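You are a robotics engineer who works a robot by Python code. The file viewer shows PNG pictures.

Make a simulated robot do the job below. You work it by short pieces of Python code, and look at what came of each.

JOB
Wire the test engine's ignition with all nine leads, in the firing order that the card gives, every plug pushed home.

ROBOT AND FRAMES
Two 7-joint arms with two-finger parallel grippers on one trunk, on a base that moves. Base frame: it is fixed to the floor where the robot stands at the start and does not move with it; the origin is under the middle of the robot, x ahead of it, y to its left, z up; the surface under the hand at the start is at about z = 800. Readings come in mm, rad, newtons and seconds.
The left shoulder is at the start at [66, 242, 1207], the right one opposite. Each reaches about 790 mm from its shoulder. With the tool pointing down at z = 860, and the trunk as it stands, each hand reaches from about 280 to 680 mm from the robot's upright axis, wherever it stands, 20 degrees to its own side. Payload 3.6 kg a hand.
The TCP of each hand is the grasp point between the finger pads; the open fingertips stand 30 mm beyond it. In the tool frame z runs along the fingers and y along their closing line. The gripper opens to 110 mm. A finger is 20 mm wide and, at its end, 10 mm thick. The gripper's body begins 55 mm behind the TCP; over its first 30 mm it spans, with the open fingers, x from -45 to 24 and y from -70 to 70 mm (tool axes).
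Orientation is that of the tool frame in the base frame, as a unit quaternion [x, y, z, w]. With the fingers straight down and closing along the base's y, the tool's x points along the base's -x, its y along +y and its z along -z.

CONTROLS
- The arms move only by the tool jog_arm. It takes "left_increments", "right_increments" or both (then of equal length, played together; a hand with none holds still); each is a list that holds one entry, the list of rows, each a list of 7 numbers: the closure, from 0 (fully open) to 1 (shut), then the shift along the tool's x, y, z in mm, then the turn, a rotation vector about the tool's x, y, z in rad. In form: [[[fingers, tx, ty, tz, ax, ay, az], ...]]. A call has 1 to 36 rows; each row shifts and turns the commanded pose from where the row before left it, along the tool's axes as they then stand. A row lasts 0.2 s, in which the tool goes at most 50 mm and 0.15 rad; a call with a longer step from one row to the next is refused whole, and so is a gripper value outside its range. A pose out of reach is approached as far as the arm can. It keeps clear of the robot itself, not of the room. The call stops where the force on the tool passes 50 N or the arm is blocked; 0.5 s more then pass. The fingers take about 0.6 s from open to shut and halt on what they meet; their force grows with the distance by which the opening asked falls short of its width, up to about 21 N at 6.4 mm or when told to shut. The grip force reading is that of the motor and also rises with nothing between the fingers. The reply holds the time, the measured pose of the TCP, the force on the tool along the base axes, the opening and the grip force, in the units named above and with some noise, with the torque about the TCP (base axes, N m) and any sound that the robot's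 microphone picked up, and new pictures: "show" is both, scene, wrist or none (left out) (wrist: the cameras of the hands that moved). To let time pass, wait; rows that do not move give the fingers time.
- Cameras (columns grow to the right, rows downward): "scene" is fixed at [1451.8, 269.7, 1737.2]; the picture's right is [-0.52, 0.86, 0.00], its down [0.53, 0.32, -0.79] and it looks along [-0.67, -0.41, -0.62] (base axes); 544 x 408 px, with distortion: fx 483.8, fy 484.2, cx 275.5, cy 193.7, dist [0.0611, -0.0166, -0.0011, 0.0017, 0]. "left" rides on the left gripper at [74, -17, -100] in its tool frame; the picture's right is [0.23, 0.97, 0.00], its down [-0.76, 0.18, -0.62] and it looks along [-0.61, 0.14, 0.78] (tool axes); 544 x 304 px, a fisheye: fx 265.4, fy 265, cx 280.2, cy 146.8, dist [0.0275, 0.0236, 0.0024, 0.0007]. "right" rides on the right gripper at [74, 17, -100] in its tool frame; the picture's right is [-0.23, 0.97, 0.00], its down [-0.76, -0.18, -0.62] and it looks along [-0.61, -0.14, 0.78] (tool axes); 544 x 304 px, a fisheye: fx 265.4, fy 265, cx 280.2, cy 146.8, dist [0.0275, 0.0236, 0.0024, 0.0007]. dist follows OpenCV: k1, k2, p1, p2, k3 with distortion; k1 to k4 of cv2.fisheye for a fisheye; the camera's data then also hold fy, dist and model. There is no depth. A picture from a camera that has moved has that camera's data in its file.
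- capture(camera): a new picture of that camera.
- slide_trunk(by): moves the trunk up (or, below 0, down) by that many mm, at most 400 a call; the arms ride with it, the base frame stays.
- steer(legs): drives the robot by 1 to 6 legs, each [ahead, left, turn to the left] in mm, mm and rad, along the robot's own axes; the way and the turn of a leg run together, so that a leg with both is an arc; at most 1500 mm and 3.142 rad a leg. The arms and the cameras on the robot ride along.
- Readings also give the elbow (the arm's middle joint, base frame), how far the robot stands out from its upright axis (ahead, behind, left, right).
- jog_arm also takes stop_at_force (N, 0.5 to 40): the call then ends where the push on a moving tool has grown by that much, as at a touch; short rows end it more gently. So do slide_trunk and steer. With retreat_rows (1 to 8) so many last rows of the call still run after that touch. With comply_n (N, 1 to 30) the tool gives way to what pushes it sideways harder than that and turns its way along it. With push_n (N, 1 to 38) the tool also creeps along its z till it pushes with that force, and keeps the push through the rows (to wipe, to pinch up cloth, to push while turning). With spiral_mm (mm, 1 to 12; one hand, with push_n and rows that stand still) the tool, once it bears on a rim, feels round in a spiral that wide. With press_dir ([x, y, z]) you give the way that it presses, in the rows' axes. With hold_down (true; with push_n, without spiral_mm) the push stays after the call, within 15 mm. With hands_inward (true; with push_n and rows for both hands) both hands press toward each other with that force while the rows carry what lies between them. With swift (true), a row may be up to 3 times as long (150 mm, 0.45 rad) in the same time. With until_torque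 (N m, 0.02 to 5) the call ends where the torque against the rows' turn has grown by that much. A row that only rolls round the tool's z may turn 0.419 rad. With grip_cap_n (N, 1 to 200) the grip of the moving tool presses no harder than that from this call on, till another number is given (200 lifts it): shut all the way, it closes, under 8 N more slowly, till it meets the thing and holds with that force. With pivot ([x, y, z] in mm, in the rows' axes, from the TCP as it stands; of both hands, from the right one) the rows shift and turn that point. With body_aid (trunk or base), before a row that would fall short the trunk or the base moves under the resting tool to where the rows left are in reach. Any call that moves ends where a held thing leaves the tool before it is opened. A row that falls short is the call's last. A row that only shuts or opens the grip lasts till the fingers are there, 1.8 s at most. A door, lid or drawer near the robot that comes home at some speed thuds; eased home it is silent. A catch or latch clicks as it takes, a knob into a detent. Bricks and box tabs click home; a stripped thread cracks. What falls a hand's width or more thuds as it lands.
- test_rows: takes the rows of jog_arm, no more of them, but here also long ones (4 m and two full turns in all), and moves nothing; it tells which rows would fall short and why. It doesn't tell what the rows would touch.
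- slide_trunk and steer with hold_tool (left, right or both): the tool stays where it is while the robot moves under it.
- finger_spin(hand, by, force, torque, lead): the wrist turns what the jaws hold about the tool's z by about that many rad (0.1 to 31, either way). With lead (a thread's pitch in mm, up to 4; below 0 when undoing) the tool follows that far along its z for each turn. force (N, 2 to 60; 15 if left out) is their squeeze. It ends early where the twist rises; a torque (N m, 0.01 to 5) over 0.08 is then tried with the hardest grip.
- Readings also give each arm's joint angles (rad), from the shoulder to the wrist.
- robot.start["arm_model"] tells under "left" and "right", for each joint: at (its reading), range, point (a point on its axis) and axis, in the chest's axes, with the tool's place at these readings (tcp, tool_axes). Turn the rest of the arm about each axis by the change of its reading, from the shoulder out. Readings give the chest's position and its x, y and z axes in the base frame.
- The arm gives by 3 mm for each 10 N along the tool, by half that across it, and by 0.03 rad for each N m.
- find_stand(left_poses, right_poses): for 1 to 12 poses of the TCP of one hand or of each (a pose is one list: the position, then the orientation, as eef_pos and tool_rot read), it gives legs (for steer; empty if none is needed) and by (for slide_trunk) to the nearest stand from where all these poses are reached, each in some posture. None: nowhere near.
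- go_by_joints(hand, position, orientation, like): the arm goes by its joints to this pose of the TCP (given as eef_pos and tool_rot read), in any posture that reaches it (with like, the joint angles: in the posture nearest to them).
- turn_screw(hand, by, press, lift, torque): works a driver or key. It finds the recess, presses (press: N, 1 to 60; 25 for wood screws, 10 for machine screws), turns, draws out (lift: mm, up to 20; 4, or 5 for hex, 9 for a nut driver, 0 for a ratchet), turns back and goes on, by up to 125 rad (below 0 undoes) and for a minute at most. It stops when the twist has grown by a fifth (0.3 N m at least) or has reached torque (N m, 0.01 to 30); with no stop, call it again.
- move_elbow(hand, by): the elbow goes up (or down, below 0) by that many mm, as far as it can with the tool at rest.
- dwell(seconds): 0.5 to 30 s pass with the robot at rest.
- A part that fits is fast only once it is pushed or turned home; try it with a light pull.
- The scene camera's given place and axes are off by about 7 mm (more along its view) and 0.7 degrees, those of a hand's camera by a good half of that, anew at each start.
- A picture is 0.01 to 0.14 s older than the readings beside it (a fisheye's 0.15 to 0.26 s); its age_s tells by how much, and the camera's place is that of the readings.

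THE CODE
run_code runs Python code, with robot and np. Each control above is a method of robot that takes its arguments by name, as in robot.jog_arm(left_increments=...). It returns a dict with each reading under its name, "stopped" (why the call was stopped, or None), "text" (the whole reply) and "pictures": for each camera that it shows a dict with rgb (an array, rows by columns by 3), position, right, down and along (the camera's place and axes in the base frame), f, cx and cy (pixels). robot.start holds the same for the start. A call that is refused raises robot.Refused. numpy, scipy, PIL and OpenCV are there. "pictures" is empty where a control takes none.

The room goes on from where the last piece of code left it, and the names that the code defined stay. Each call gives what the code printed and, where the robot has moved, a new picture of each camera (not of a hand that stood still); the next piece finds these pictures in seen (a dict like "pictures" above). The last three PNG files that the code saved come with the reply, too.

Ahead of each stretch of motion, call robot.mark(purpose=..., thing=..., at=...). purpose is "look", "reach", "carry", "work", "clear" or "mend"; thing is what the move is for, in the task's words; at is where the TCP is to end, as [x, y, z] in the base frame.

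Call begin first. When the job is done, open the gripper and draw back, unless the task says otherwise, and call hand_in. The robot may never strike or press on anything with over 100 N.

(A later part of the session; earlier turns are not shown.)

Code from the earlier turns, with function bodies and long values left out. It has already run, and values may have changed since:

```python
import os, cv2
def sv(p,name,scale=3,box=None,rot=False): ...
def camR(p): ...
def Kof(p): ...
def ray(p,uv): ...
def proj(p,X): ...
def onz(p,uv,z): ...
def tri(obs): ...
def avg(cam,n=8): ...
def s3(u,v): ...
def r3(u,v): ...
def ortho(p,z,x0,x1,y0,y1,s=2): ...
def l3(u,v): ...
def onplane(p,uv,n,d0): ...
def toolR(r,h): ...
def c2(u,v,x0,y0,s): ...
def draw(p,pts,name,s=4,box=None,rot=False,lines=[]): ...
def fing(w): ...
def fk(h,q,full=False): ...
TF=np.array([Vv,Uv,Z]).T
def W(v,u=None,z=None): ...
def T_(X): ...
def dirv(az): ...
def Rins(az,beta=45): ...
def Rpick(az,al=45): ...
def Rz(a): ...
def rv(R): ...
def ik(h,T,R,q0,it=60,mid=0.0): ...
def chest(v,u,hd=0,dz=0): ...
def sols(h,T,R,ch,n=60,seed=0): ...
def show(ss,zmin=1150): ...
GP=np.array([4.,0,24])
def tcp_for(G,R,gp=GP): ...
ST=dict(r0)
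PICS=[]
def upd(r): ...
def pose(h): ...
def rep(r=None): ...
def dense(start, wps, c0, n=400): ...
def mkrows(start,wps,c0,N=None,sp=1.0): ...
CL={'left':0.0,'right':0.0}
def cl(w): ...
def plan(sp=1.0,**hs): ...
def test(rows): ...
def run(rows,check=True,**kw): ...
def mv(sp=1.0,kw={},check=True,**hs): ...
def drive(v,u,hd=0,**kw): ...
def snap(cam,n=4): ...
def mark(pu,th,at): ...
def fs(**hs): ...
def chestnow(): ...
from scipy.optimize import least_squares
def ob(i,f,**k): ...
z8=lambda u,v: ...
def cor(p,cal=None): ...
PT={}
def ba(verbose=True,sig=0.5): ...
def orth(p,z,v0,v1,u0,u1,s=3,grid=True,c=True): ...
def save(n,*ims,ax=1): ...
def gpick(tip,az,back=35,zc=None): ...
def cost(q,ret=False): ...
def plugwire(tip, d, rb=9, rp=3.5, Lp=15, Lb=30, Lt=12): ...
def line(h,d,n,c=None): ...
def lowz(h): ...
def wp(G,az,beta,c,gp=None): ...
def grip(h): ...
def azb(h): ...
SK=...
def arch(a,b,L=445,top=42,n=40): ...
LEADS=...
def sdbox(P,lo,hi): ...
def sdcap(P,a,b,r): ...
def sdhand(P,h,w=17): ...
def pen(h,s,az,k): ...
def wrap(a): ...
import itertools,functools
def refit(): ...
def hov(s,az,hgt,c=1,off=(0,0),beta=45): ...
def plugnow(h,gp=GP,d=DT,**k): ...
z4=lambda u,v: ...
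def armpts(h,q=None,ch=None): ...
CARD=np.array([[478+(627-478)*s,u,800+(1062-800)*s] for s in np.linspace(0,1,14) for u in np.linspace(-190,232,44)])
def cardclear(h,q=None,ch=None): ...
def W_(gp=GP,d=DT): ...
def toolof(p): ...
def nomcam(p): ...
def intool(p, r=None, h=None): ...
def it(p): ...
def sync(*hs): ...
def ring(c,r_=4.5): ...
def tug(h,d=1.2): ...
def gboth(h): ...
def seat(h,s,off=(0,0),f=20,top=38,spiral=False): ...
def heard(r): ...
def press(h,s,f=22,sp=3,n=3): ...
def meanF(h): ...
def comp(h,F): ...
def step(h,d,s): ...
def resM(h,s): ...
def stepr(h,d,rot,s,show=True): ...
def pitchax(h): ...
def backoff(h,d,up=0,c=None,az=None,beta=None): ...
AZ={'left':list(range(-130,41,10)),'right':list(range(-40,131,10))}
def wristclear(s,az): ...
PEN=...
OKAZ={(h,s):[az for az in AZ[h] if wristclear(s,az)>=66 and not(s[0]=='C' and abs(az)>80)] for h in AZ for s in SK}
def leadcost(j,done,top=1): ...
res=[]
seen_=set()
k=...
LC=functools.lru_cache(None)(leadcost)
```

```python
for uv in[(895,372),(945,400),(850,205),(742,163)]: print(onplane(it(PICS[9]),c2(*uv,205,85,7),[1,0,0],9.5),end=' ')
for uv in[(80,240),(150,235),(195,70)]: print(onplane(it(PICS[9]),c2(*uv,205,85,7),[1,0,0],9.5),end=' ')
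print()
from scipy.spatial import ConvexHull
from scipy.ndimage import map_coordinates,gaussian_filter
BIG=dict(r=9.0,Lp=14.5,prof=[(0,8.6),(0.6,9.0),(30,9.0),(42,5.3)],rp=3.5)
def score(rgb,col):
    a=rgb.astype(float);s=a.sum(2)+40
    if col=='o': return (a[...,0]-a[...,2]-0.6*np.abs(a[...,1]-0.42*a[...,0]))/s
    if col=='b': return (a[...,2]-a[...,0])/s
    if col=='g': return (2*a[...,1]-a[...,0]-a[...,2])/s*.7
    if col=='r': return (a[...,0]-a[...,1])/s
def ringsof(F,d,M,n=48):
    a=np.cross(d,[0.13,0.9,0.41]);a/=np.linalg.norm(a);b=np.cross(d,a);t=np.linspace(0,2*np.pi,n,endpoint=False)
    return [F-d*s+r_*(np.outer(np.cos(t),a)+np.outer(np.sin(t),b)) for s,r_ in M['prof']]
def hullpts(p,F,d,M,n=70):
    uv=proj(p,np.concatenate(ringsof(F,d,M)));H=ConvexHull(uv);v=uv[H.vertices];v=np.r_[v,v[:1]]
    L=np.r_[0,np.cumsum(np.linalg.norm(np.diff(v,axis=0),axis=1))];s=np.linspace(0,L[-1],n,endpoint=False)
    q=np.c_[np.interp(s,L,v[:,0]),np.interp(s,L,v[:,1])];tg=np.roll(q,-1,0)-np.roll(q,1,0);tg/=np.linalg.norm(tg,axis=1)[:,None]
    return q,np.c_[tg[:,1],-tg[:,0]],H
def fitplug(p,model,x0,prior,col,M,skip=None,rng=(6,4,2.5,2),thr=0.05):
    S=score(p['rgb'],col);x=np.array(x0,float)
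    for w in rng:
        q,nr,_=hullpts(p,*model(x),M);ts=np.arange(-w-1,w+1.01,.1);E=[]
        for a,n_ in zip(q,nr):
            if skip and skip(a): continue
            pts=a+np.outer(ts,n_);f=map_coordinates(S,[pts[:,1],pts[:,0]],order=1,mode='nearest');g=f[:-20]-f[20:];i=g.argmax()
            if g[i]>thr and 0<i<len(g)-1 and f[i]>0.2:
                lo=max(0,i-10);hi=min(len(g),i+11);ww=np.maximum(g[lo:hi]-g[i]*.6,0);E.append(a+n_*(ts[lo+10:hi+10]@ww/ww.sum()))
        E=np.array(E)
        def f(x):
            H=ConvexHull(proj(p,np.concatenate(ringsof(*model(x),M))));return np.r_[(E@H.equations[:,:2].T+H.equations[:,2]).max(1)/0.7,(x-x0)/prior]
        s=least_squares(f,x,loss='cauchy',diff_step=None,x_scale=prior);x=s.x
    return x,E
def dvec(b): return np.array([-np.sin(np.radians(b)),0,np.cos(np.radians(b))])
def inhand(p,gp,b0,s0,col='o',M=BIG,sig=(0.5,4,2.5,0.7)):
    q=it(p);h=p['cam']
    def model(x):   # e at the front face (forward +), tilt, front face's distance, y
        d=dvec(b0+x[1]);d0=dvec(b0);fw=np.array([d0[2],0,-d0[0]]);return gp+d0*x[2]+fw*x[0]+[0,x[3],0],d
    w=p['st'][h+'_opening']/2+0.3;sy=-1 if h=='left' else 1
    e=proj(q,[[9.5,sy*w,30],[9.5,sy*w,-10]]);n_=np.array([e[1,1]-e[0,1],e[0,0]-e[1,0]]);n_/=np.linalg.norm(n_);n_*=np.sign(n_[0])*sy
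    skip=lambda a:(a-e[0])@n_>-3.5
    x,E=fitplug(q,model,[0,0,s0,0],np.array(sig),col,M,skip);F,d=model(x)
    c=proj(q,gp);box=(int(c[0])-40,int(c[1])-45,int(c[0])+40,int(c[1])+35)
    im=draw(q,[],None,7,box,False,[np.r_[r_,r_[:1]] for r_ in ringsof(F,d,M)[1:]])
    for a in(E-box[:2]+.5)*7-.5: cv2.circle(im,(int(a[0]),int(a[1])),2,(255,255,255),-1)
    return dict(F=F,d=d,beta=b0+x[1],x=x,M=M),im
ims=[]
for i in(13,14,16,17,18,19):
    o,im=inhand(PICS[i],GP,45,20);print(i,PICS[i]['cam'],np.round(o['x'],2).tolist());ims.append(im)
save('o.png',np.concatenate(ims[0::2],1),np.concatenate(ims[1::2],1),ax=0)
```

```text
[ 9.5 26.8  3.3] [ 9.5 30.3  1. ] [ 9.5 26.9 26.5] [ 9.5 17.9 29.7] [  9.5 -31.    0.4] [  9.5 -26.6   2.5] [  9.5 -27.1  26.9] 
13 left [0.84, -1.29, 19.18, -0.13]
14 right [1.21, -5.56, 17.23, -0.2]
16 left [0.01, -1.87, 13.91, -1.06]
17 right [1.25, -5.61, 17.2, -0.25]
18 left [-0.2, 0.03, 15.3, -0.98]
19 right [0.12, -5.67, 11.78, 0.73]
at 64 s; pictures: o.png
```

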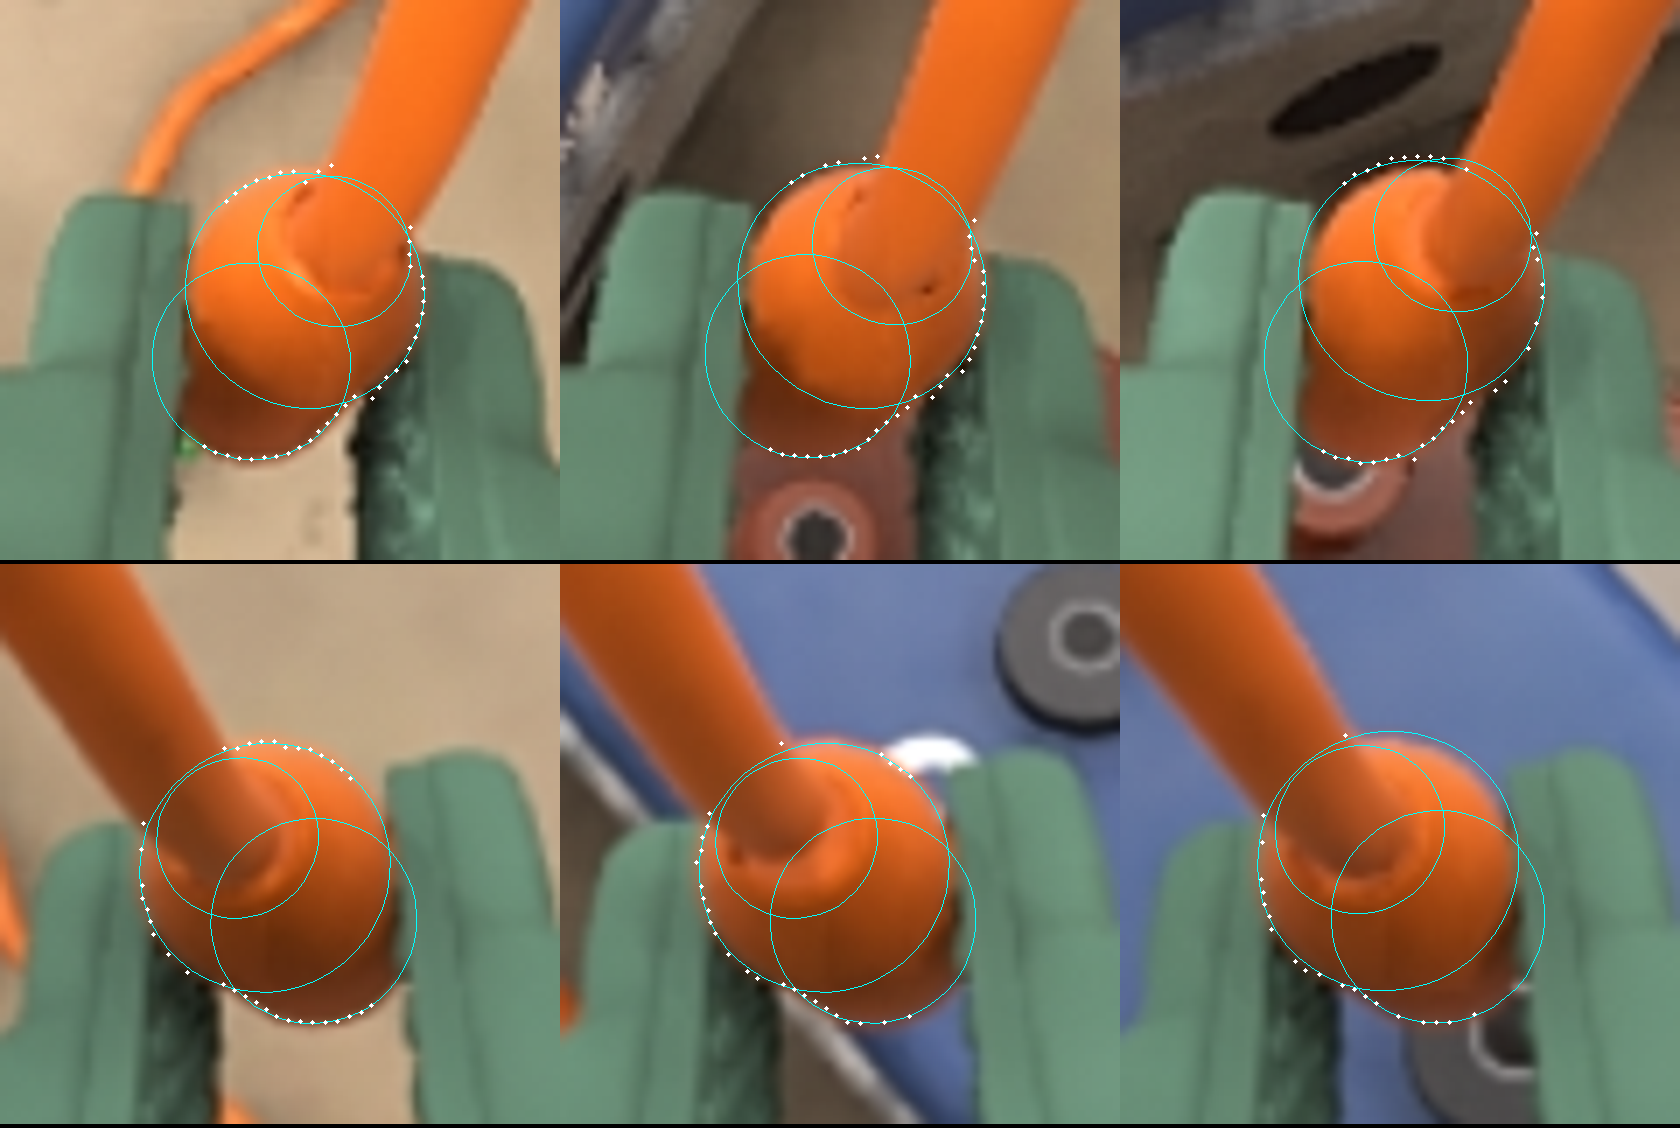

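```python
BIG=dict(r=9.0,Lp=14.5,prof=[(0,8.7),(0.6,9.15),(30,9.15),(42,4.9)],rp=3.5)
AL=48;B0=42;GP=np.array([4.15,0,23.5]);DT=dvec(B0);ZT=800.2
def ontable(p,F0,az0,col='o',M=BIG,sig=(4,5,6,2.5,0.3),rng=(9,6,4,2.5,2),s=6):
    q=cor(p)
    def model(x):
        a=np.radians(az0+x[2]);pt=np.radians(x[3]);return W(F0[0]+x[0],F0[1]+x[1],ZT+M['r']+x[4]),W(np.cos(a)*np.cos(pt),np.sin(a)*np.cos(pt),-np.sin(pt))
    x,E=fitplug(q,model,np.zeros(5),np.array(sig),col,M,None,rng);F,d=model(x)
    c=proj(q,F-d*20);box=(int(c[0])-45,max(0,int(c[1])-45),int(c[0])+45,max(0,int(c[1])-45)+90)
    im=draw(q,[],None,s,box,False,[np.r_[r_,r_[:1]] for r_ in ringsof(F,d,M)[1:]]+[np.array([F,F+d*M['Lp']])])
    for a in(E-box[:2]+.5)*s-.5: cv2.circle(im,(int(a[0]),int(a[1])),2,(255,255,255),-1)
    return dict(F=T_(F),az=az0+x[2],pitch=x[3]),im
for i,F0,a in((9,(778,-181),89),(10,(756,-705),-98)): print(ontable(PICS[i],F0,a)[0])
def pickwp(F,az,up,w,back=20,gp=None,al=None,r=9.0):
    a=np.radians(az);return wp([F[0]-back*np.cos(a),F[1]-back*np.sin(a),ZT+r+up],az+180,-(al or AL),cl(w),gp)
print(T_(PT['O3L']),T_(PT['O3R']))
mark('reach','orange lead',pickwp((703,-200),89,40,27)[0])
r=drive(312,-440,0);rep(r)
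rows=plan(left=[wp((715,-255,1060),-85,-15,cl(27)),pickwp((702,-200),89,40,27)],right=[wp((700,-690,1030),84,-18,cl(32)),pickwp((677,-723),-92,40,32)]);print(test(rows))
r=run(rows);rep(r);print(cardclear('left'))
pl=snap('left');pr=snap('right')
oL,i1=ontable(pl,(703,-200),89);oR,i2=ontable(pr,(677,-723),-92);print(oL,oR);save('o.png',i1,i2)
```

```text
{'F': array([ 775.8, -176.7,  806.4]), 'az': np.float64(88.76791353117339), 'pitch': np.float64(-2.2923381458324448)}
{'F': array([ 755.6, -707.2,  806.1]), 'az': np.float64(-95.69532807744747), 'pitch': np.float64(3.655909329061966)}
[ 702.8 -182.5  808.6] [ 675.8 -736.9  806.7]
l tcp [ 734.  -251.  1211.6] F [0.1 0.5 0.6] open 26.5 gf 0.1 el [ 541.2   22.5 1422.3] q [2.35, 0.86, -2.09, 2.02, -1.49, 1.38, -0.61]
r tcp [ 748.8 -659.8 1173.6] F [0.3 0.1 0. ] open 34.4 gf 0.1 el [ 559.9 -917.2 1341.8] q [1.92, 0.96, -1.68, 1.95, -1.86, 1.75, -0.87]
base [ 314.4 -436.9] 0.24 chest [ 342.  -437.1 1290.3] t 66.6
every row is in reach
l tcp [ 699.4 -236.7  867.5] F [-0.3  0.7 -0.3] open 26.5 gf 0.0 el [ 666.8 -200.6 1219.3] q [1.5, 0.05, -2.45, 1.49, -2.29, 1.84, -0.59]
r tcp [ 679.4 -689.8  869.9] F [ 1.5 -0.7 -0.2] open 32.6 gf 0.0 el [ 658.8 -744.6 1208. ] q [1.45, 0.28, -2.35, 1.64, -2.52, 1.97, -0.62]
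base [ 314.4 -436.7] 0.12 chest [ 342.3 -437.6 1289.7] t 69.5
  > left joints allow a turn about the tool's z of: [2.443, -3.84]
  > right joints allow a turn about the tool's z of: [3.84, -2.443]
74
{'F': array([ 701.6, -192.4,  805.7]), 'az': np.float64(86.87853527225924), 'pitch': np.float64(-2.142762706400822)} {'F': array([ 676.1, -725.7,  805.8]), 'az': np.float64(-91.89669630380956), 'pitch': np.float64(-2.083303079215176)}
at 70 s; pictures: scene, right, left, o.png
```

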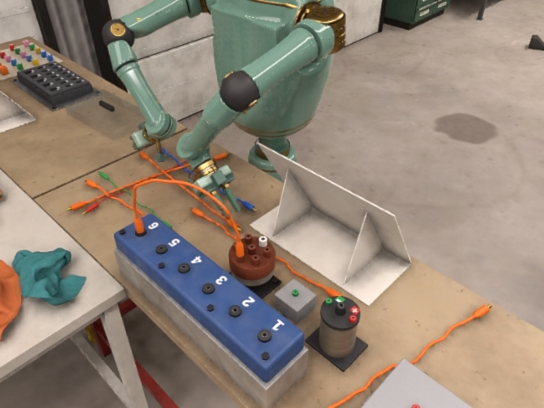

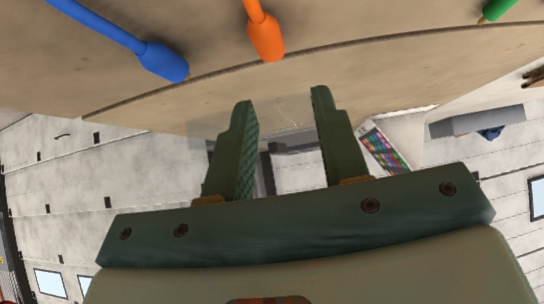

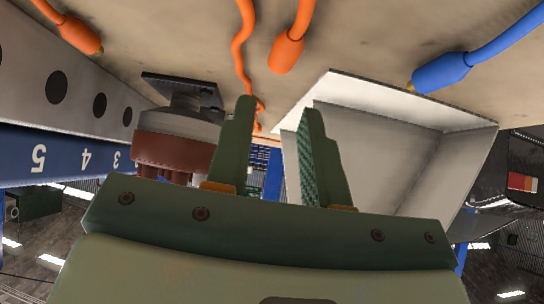

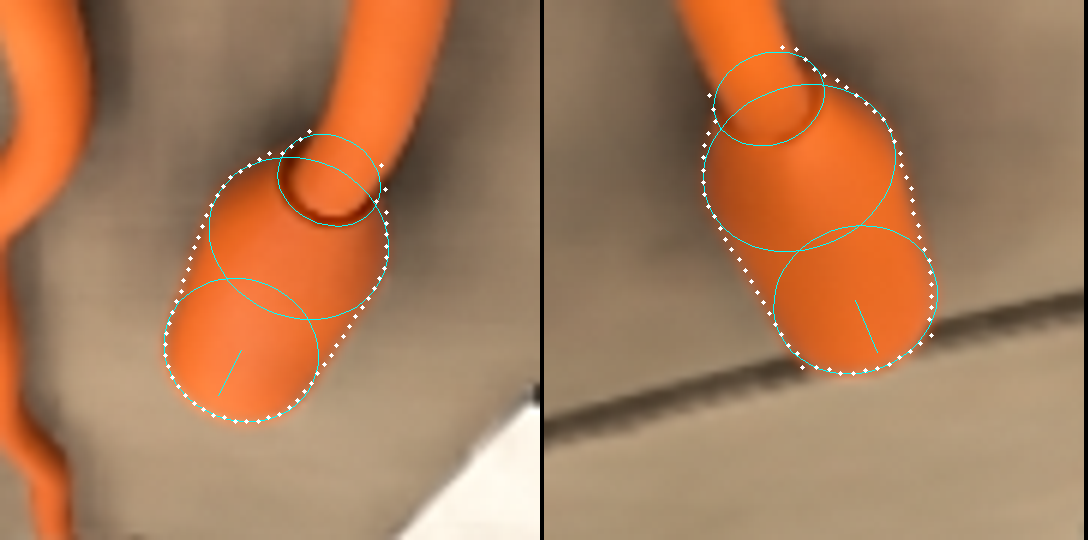

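```python
def fitplug(p,model,x0,prior,col,M,skip=None,rng=(6,4,2.5,2),thr=0.05):
    S=score(p['rgb'],col);x=np.array(x0,float)
    for w in rng:
        q,nr,_=hullpts(p,*model(x),M);ts=np.arange(-w-1,w+1.01,.1);E=[]
        for a,n_ in zip(q,nr):
            if skip and skip(a): continue
            pts=a+np.outer(ts,n_);f=map_coordinates(S,[pts[:,1],pts[:,0]],order=1,mode='nearest');g=f[:-20]-f[20:];i=g.argmax()
            if g[i]>thr and 0<i<len(g)-1 and f[i]>0.2:
                lo=max(0,i-10);hi=min(len(g),i+11);ww=np.maximum(g[lo:hi]-g[i]*.6,0);E.append(a+n_*(ts[lo+10:hi+10]@ww/ww.sum()))
        E=np.array(E)
        def f(x):
            H=ConvexHull(proj(p,np.concatenate(ringsof(*model(x),M))));e=(E@H.equations[:,:2].T+H.equations[:,2]).max(1)/max(0.6,w/4)
            return np.r_[0.6*np.sign(e)*np.sqrt(np.log1p(e*e)),(x-x0)/prior]
        x=least_squares(f,x,x_scale=prior).x
    return x,E
for rr,L1,L2 in[(8.7,30,42),(8.7,29,41),(8.7,28,40),(8.8,30,42)]:
    M=dict(r=8.5,Lp=14.5,prof=[(0,rr-.4),(0.6,rr),(L1,rr),(L2,4.7)],rp=3.5);print(rr,L1,L2)
    for p_,F0,a in((PICS[9],(778,-181),89),(PICS[10],(756,-705),-98),(pl,(703,-197),89),(pr,(677,-723),-92)):
        o=ontable(p_,F0,a,M=M)[0];print('   ',o['F'],round(o['az'],1),round(o['pitch'],1))
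    for i in(13,14): print('   ',np.round(inhand(PICS[i],np.array([4,0,24.]),45,20,M=M)[0]['x'],1))
```

```text
8.7 30 42
    [ 776.4 -181.8  808.8] 88.9 -1.1
    [ 756.8 -702.7  808.7] -95.5 3.2
    [ 702.  -199.6  808.7] 87.5 -0.4
    [ 677.  -719.6  808.7] -92.2 -0.6
    [ 0.2 -0.3 17.8 -0.1]
    [ 0.5 -4.3 16.1 -0.2]
8.7 29 41
    [ 776.3 -182.   808.9] 88.8 -2.0
    [ 756.8 -702.7  808.7] -95.1 2.1
    [ 702.  -199.7  808.7] 87.0 -1.5
    [ 677.  -719.5  808.8] -91.9 -1.5
    [ 0.2  0.5 17.6  0. ]
    [ 0.5 -3.7 16.  -0.2]
8.7 28 40
    [ 776.4 -182.1  808.9] 88.4 -3.3
    [ 756.8 -702.7  808.8] -94.6 0.8
    [ 702.1 -200.   808.8] 86.7 -2.4
    [ 677.  -719.   808.8] -91.9 -2.2
    [ 0.2  1.2 17.4  0.1]
    [ 0.5 -2.9 16.  -0.3]
8.8 30 42
    [ 776.3 -181.6  808.7] 88.9 -1.0
    [ 756.7 -702.6  808.6] -96.0 3.8
    [ 702.  -199.5  808.6] 87.5 -0.2
    [ 677.  -719.8  808.6] -92.2 -0.6
    [ 0.4 -0.8 17.9 -0.2]
    [ 0.6 -4.7 16.2 -0.1]
at 70 s; pictures: none, as the robot has not moved
```

```python
BIG=dict(r=8.5,Lp=14.5,prof=[(0,8.3),(0.6,8.7),(30,8.7),(42,4.7)],rp=3.5)
oL,_=ontable(pl,(703,-197),89);oR,_=ontable(pr,(677,-723),-92)
HOLD={}
def grab(w=None,dv={},M=BIG,gp=None,back=18.5,**os_):
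    gp=GP if gp is None else gp;rows={};tg={}
    for h,o in os_.items():
        tg[h]=pickwp(o['F'][:2]+[dv.get(h,0),0],o['az'],0,110*(1-CL[h]),back,gp,r=M['r']+0.4)
    rows=plan(0.5,**{h:[t] for h,t in tg.items()})
    for h in rows: rows[h]+= [[CL[h],0,0,0,0,0,0]]+[[1.0,0,0,0,0,0,0]]*3
    r=run(rows)
    for h,o in os_.items():
        t,R=pose(h);g=T_(t+R@gp);a=np.radians(o['az']);s=(o['F']-g)[:2]@[np.cos(a),np.sin(a)]
        HOLD[h]=dict(s=s+1.5,pitch=o['pitch']+0.7,gp=gp,M=M,e=g[2]-ZT-M['r'],tilt0=azb(h)[1]+AL)
        print(h,'G',g,'low',round(lowz(h),1),'s',round(s+1.5,1),'pitch',round(o['pitch']+.7,1),'beta',round(azb(h)[1],1),'open',ST[h+'_opening'],'F',T_(ST[h+'_wrist_force']))
    print(heard(r));return r
mark('reach','orange lead',pickwp(oL['F'],oL['az'],0,27)[0])
r=grab(dv={'left':-1.0},left=oL,right=oR);print(cardclear('left'))
```

```text
left G [ 701.6 -219.3  811.1] low 802.4 s 20.0 pitch 2.1 beta -48.1 open 16.7 F [0.1 0.2 2.4]
right G [ 677.5 -700.   808.8] low 800.1 s 20.4 pitch 1.5 beta -48.4 open 16.5 F [-1.7  0.3  3. ]
[]
52
at 71 s; pictures: scene, right, left
```

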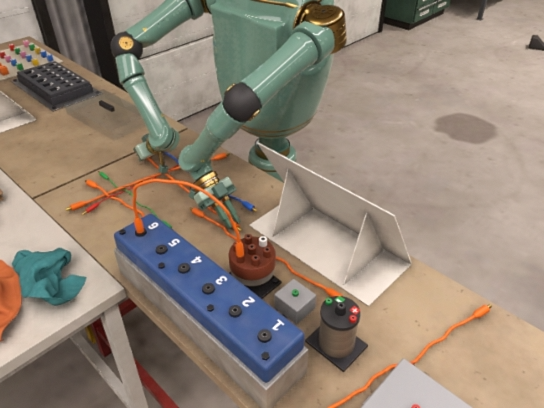

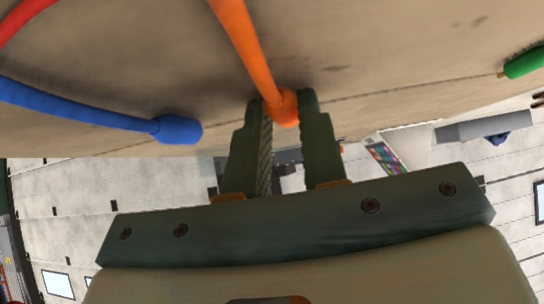

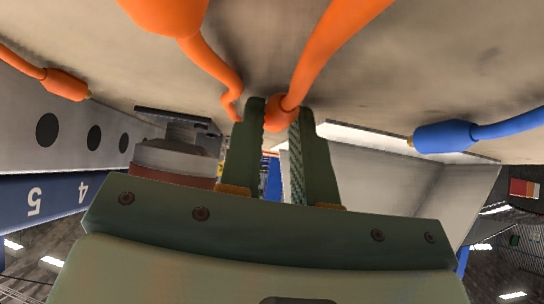

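```python
ontable.__defaults__=('o',BIG,(4,5,6,2.5,0.3),(9,6,4,2.5,2),6)
def liftway(h,mid,end,azend):
    g=grip(h);a,b=azb(h);d=np.array([np.cos(np.radians(a)),np.sin(np.radians(a)),0])
    return [wp(g+d*12+[0,0,42],a,b+8,1),wp(mid,a+wrap(azend-a)*.3,0,1),wp(end,azend,B0,1)]
rows=plan(left=liftway('left',(755,-300,985),(880,-340,1195),-72),right=liftway('right',(705,-620,965),(760,-520,1110),58));print(len(rows['left']),test(rows))
mark('carry','orange lead',wp((880,-340,1195),-72,B0,1)[0])
r=run(rows);rep(r)
def look(col='o'):
    ims=[]
    for h in HOLD:
        p=snap(h);H=HOLD[h];o,im=inhand(p,H['gp'],B0,H['s']-(3.5 if h=='left' else 1),col,H['M'],sig=(1.5,4,1.5,0.7));H['fit']=o;ims.append(im)
        print(h,'e,tilt,s,y',np.round(o['x'],1).tolist(),'table pitch',round(H['pitch'],1),'e by height',round(H['e'],1))
    save('o.png',*ims)
look()
```

```text
14 every row is in reach
STOPPED: stopped in row 9 (left hand): the held thing left the tool; the commanded pose is now the measured one
l tcp [ 748.3 -289.7  994.6] F [ 0.6 -0.3 -0.5] open 0.0 gf 17.2 el [ 644.9  -56.7 1291.3] q [1.69, 0.55, -1.97, 1.82, -2.09, 1.5, -0.65]
r tcp [ 702.7 -629.8  978.2] F [ 0.4 -0.2  0.6] open 16.5 gf 21.1 el [ 604.7 -875.7 1257.4] q [1.55, 0.76, -1.87, 2.03, -2.28, 1.59, -0.54]
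base [ 314.5 -436.7] 0.12 chest [ 343.2 -436.9 1291.1] t 73.4
  > left joints allow a turn about the tool's z of: [2.443, -4.189]
  > right joints allow a turn about the tool's z of: [4.014, -2.618]
  > stopped in row 9 (left hand): the held thing left the tool; the commanded pose is now the measured one
left e,tilt,s,y [0.8, 4.5, 16.2, 0.1] table pitch 2.1 e by height 2.4
right e,tilt,s,y [0.2, -1.1, 18.9, 0.1] table pitch 1.5 e by height 0.1
at 74 s; pictures: scene, right, left, o.png
```

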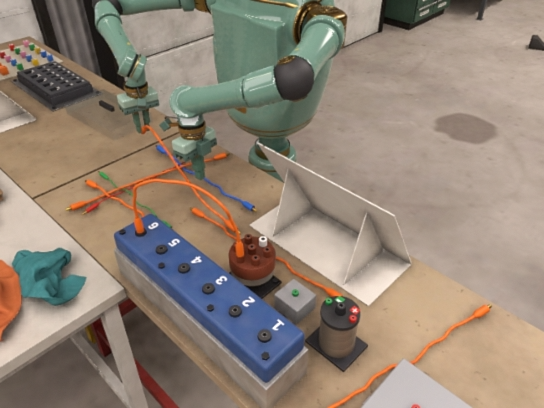

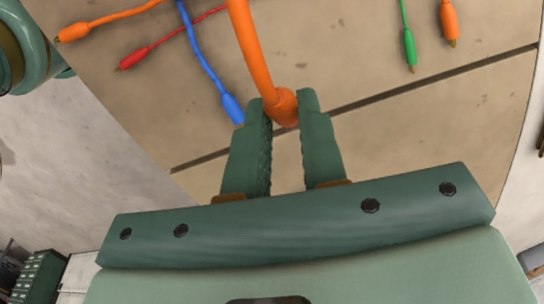

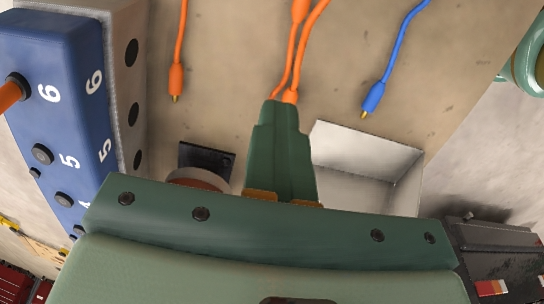

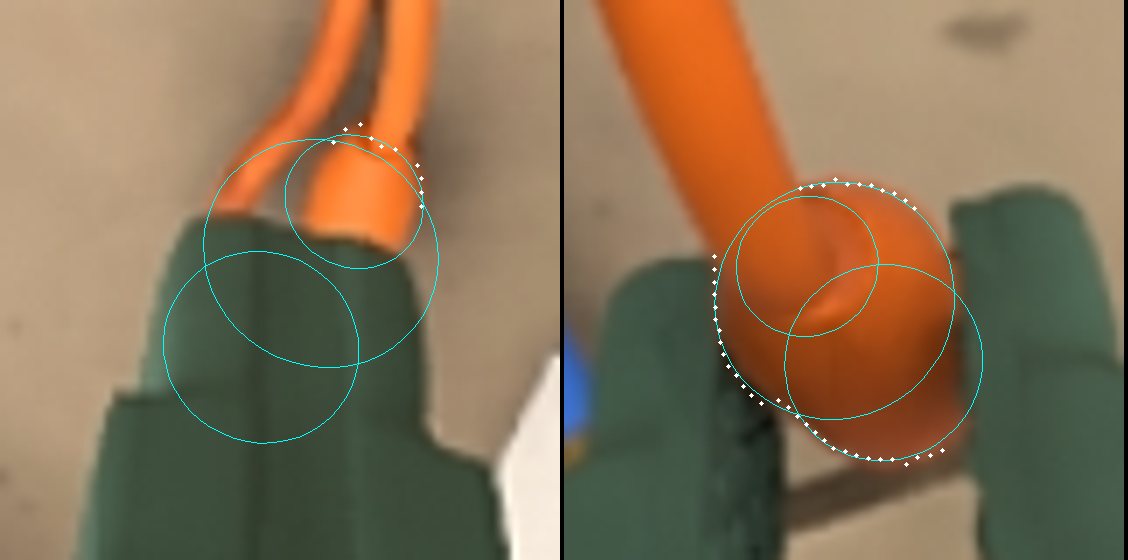

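```python
pl=snap('left');ps=snap('scene',8)
save('o.png',orth(pl,808.7,600,800,-440,-180,4),orth(ps,808.7,600,800,-440,-180,2.6))
sv(ps,'s.png',6,(100,70,300,280))
print(PICS[-5]['cam'],PICS[-6]['cam'],len(PICS))
```

```text
right left 49
at 74 s; pictures: o.png, s.png
```

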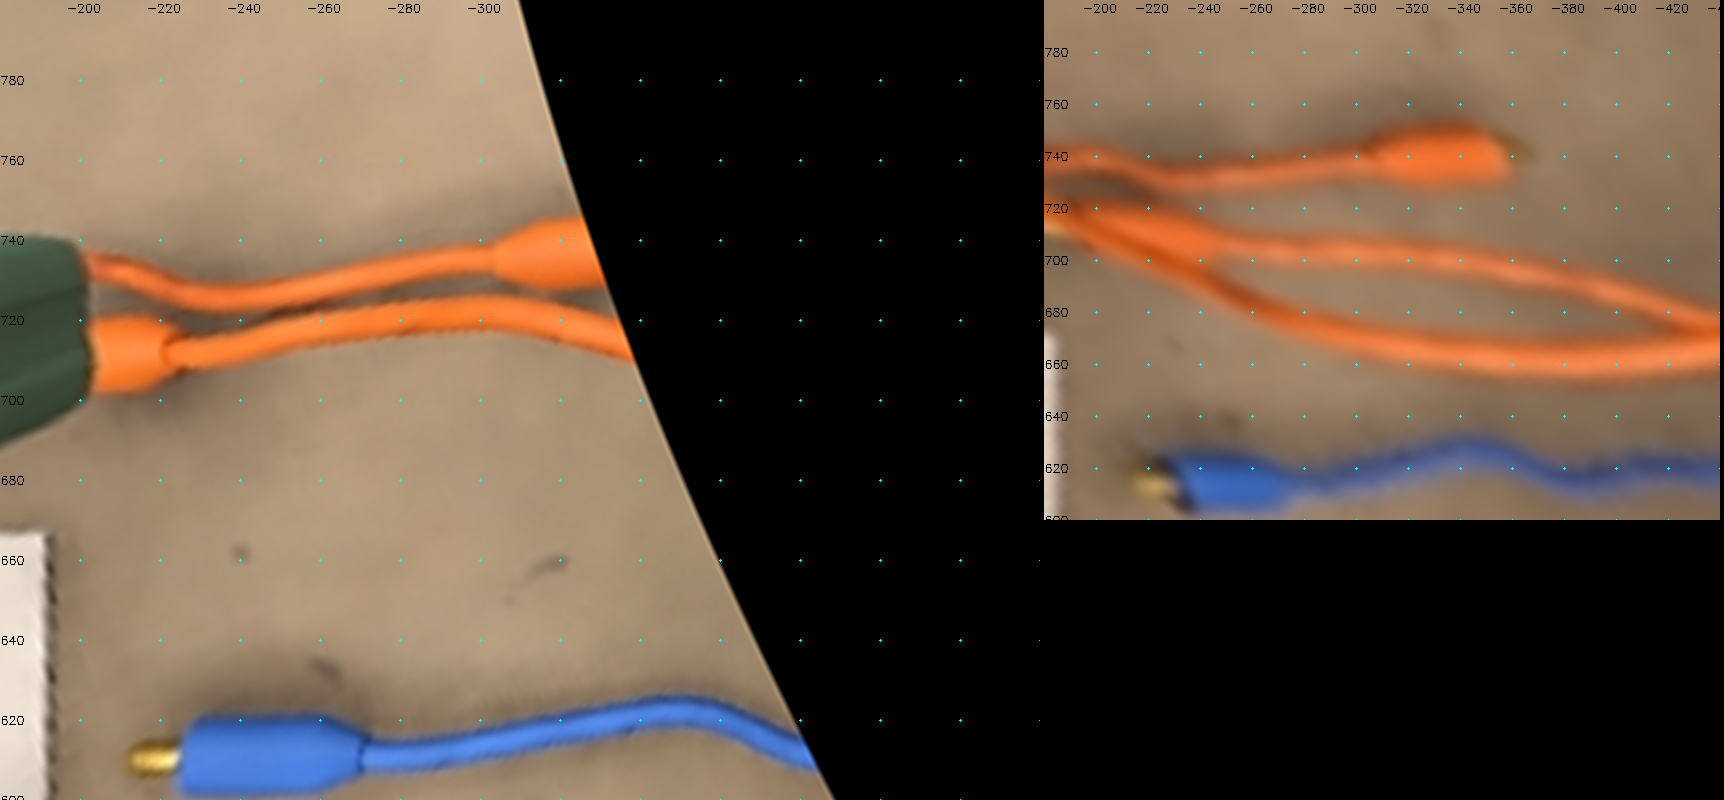

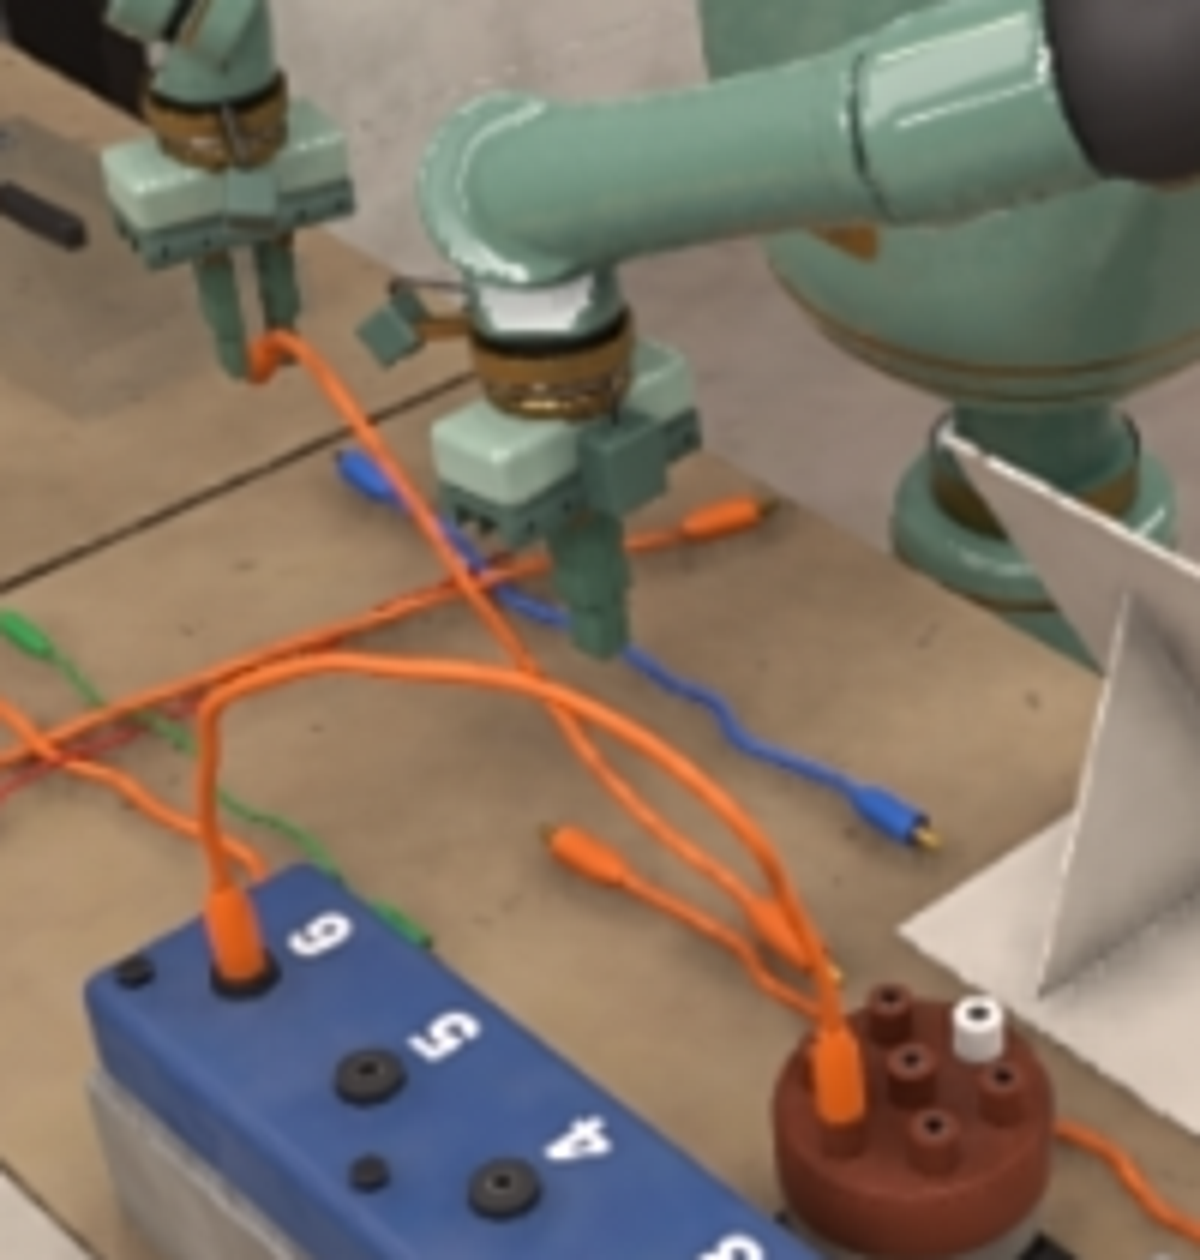

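```python
HOLD.pop('left')
mark('mend','orange lead',pickwp((708,-188),88,40,28)[0])
rows=plan(left=[wp((730,-255,930),-90,-25,cl(28)),pickwp((706,-188),88,40,28)],right=[wp((675,-680,900),86,-22,1),wp((650,-690,835),84,-42,1)]);print(test(rows))
r=run(rows);rep(r);print(cardclear('left'))
pl=snap('left');ps=snap('scene')
oL,i1=ontable(pl,(708,-188),88);print(oL)
save('o.png',i1,orth(pl,806,660,770,-260,-140,6));sv(ps,'s.png',6,(100,90,300,280))
```

```text
every row is in reach
l tcp [ 705.3 -224.5  866.1] F [-0.1 -0.  -0.9] open 28.0 gf 0.0 el [ 665.9 -191.8 1225.7] q [1.5, 0.08, -2.47, 1.5, -2.31, 1.81, -0.61]
r tcp [ 650.8 -677.6  855.9] F [ 0.  -0.5  0.2] open 16.5 gf 21.3 el [ 649.6 -763.2 1197.2] q [1.4, 0.34, -2.29, 1.71, -2.52, 1.91, -0.5]
base [ 314.4 -436.7] 0.12 chest [ 341.9 -438.1 1290.6] t 75.8
  > left joints allow a turn about the tool's z of: [2.443, -3.84]
  > right joints allow a turn about the tool's z of: [3.665, -2.618]
67
{'F': array([ 712.1, -194. ,  808.7]), 'az': np.float64(85.97077373342809), 'pitch': np.float64(-0.032646448287673026)}
at 76 s; pictures: scene, right, left, o.png, s.png
```

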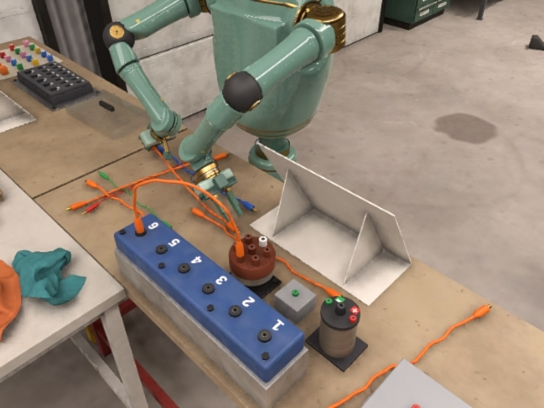

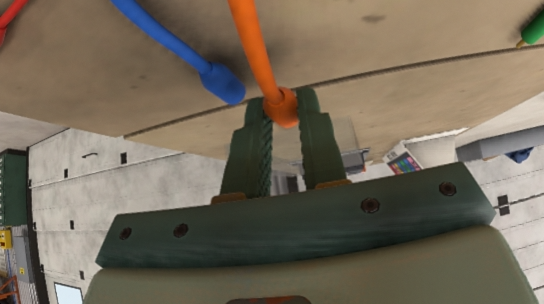

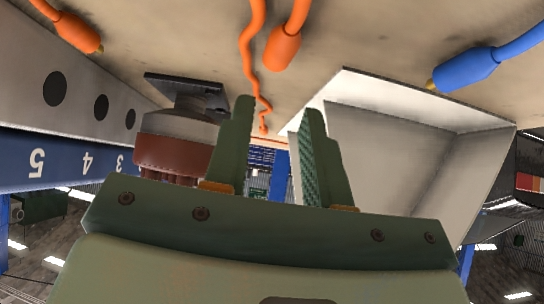

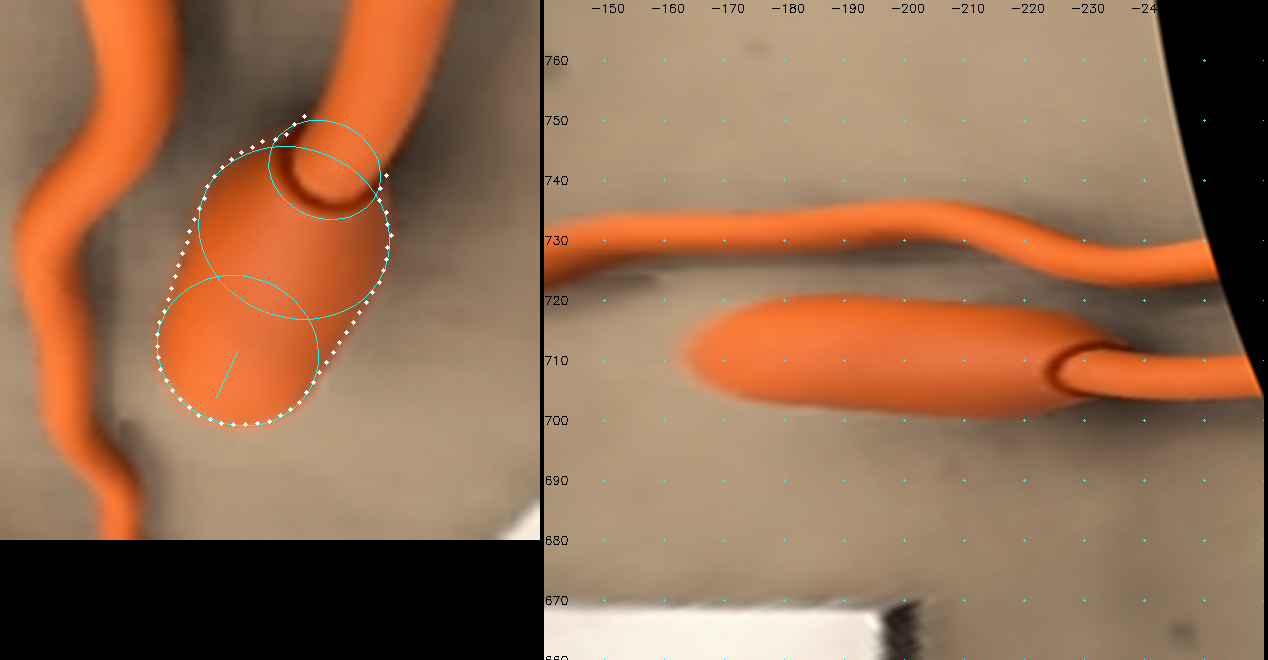

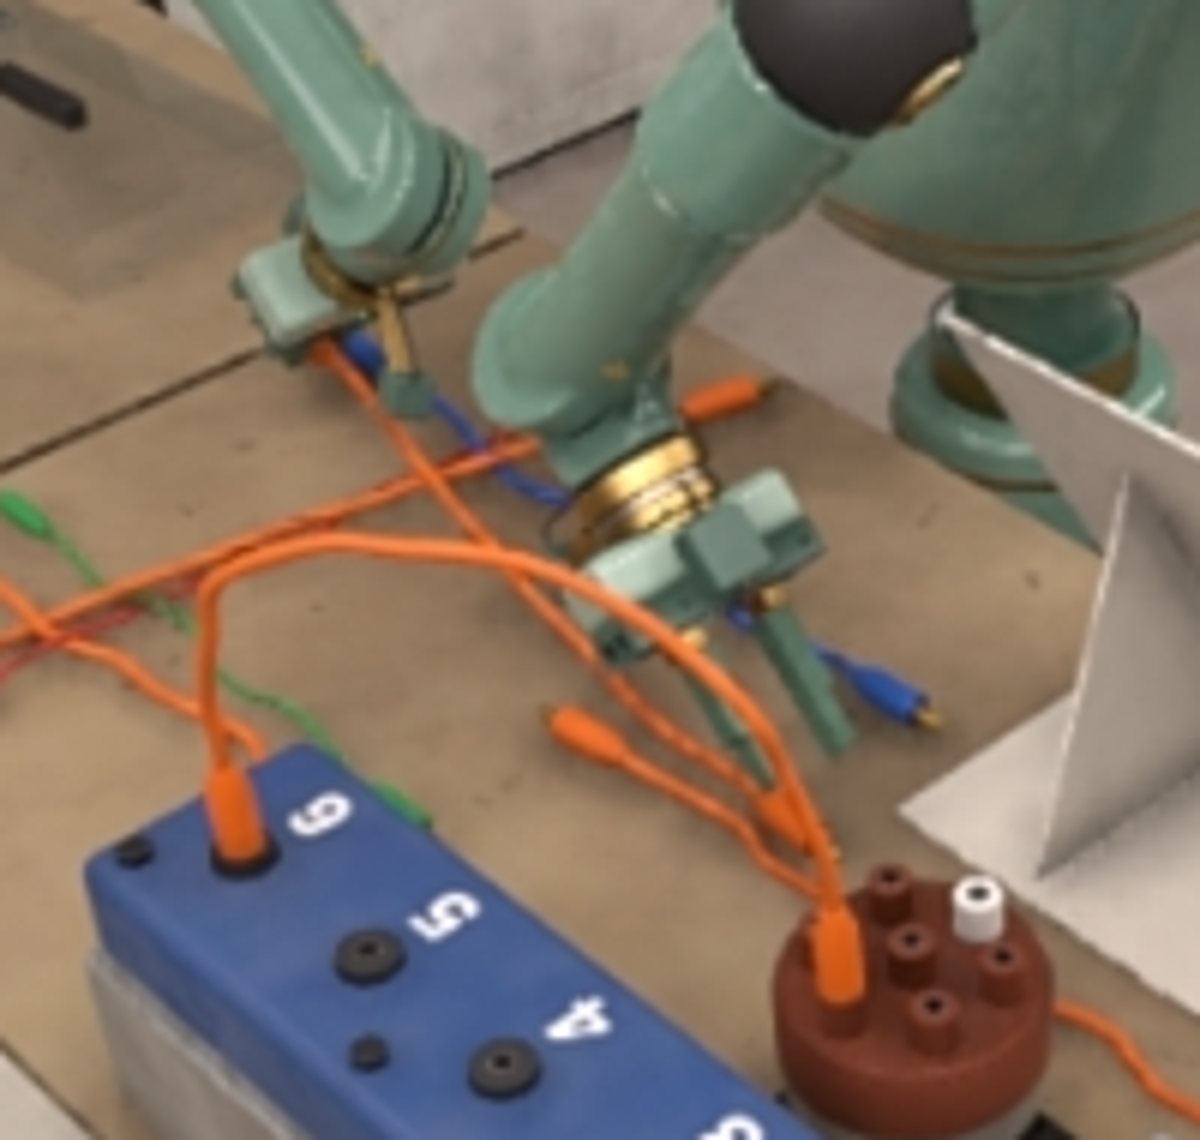

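```python
F=oL['F'];c=28
rows=plan(0.4,left=[pickwp((709.5,F[1]),87,12,c,18.5,r=8.5),pickwp((708,F[1]),87,6.5,c,18.5,r=8.5),pickwp((700,F[1]),87,5.5,c,18.5,r=8.5),pickwp((696,F[1]),87,2.5,c,18.5,r=8.5)])
r=run(rows);print(grip('left'),lowz('left'),T_(ST['left_wrist_force']))
r=run({'left':line('left',[0,0,-6],6)},stop_at_force=3);print(grip('left'),lowz('left'),T_(ST['left_wrist_force']),r['stopped'])
pl=snap('left');sv(pl,'l.png',4,(150,0,420,200))
```

```text
[ 704.1 -211.3  818.3] 808.7953232423653 [17.3  2.7 19.9]
[ 694.8 -210.1  809.9] 801.1232747480486 [ 0.4 -0.1 -0.9] stopped in row 4 (left hand): the force on the tool changed by as much as was asked; the commanded pose now lies on the row's line, as far along as the tool got
at 79 s; pictures: scene, left, l.png
```

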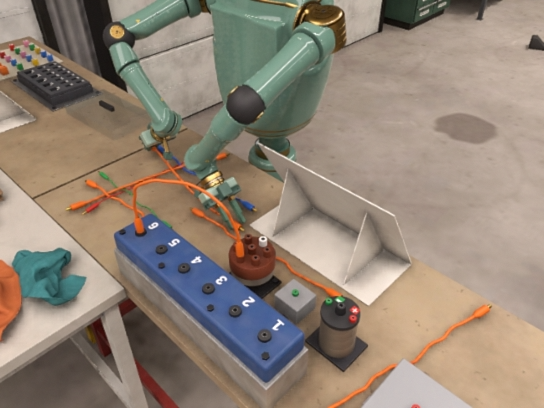

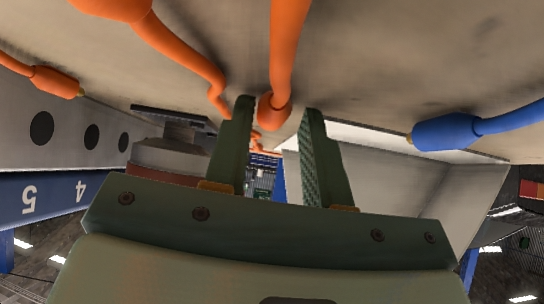

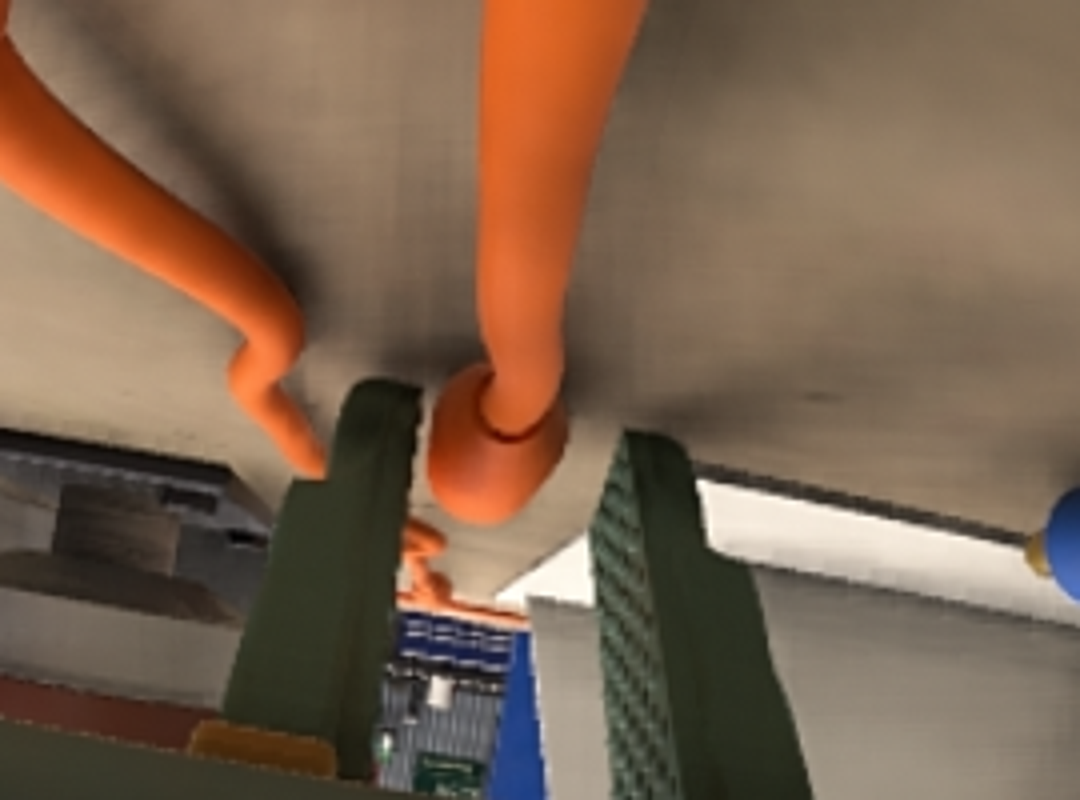

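```python
oL,_=ontable(pl,(698,F[1]),87,sig=(4,1.5,6,1.5,0.3),rng=(6,4,2.5,2));print(oL)
r=run({'left':line('left',[0,0,-0.8],1)+line('left',[0,0,0],3,1.0)},False)
g=grip('left');HOLD['left']=dict(s=oL['F'][1]-g[1]+1.5,pitch=0.5,gp=GP,M=BIG,e=g[2]-ZT-8.5);print(g,lowz('left'),ST['left_opening'],T_(ST['left_wrist_force']),HOLD['left']['s'])
def arclift(cend,dend,azL,azR,Lc=440,zmid=None,Dend=None,hands=('left','right')):
    # cend: middle between the grips at the end; dend: heading from the left grip to the right one
    gL,gR=grip('left'),grip('right');c0=(gL+gR)/2;d=gR-gL;d0=np.degrees(np.arctan2(d[1],d[0]));D0=np.linalg.norm(d[:2])
    (aL,bL),(aR,bR)=azb('left'),azb('right');out={'left':[],'right':[]}
    for th,fz,fh in[(8,.11,0.0),(25,.3,.12),(45,.52,.35),(68,.8,.72),(90,1,1)]:
        t=np.radians(th);D=min(D0-4,Lc*np.sin(t)/t+46*np.cos(t)-6)
        if Dend: D+=(Dend-(Lc*2/np.pi-6))*fh**2
        c=c0+(np.array(cend)-c0)*[fh,fh,fz];a=np.radians(d0+wrap(dend-d0)*fh);e=np.array([np.cos(a),np.sin(a),0])*D/2+[0,0,d[2]/2*(1-fh)]
        f=th/90
        out['left'].append(wp(c-e,aL+wrap(azL-aL)*fh,bL+(B0-bL)*f,1));out['right'].append(wp(c+e,aR+wrap(azR-aR)*fh,bR+(B0-bR)*f,1))
    return out
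ww=arclift((820,-470,1185),-112,-80,66)
for h in ww: print([T_(w[0]).round().tolist() for w in ww[h]])
rows=plan(0.85,**ww);print(len(rows['left']),test(rows))
mark('carry','orange lead',ww['left'][-1][0])
r=run(rows);rep(r);look()
```

```text
{'F': array([ 696.9, -194.4,  808. ]), 'az': np.float64(89.52877580115539), 'pitch': np.float64(-0.25761966931973396)}
[ 694.8 -210.2  809.3] 800.5232747480486 16.3 [-0.4 -0.4  0. ] 17.272389138084407
[[694.0, -224.0, 870.0], [719.0, -228.0, 943.0], [765.0, -246.0, 1026.0], [830.0, -283.0, 1130.0], [868.0, -324.0, 1200.0]]
[[651.0, -677.0, 896.0], [661.0, -677.0, 965.0], [682.0, -668.0, 1042.0], [722.0, -645.0, 1136.0], [761.0, -614.0, 1200.0]]
15 every row is in reach
l tcp [ 868.2 -322.6 1200. ] F [-0.8  0.9 -0.7] open 16.3 gf 21.3 el [ 621.8  -18.8 1302.6] q [1.68, 0.69, -1.46, 1.46, -1.47, 1.32, -1.08]
r tcp [ 759.9 -614.9 1199.4] F [ 0.2 -0.1 -0.6] open 16.5 gf 20.9 el [ 519.2 -949.6 1296.5] q [1.65, 1.12, -1.4, 2.08, -1.66, 1.18, -0.54]
base [ 314.4 -436.7] 0.12 chest [ 341.9 -437.6 1289.8] t 83.6
  > left joints allow a turn about the tool's z of: [1.92, -4.014]
  > right joints allow a turn about the tool's z of: [3.491, -2.443]
right e,tilt,s,y [-0.1, 0.2, 19.4, 0.3] table pitch 1.5 e by height 0.1
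left e,tilt,s,y [0.5, -1.7, 13.4, -0.1] table pitch 0.5 e by height 0.6
at 84 s; pictures: scene, right, left, o.png
```

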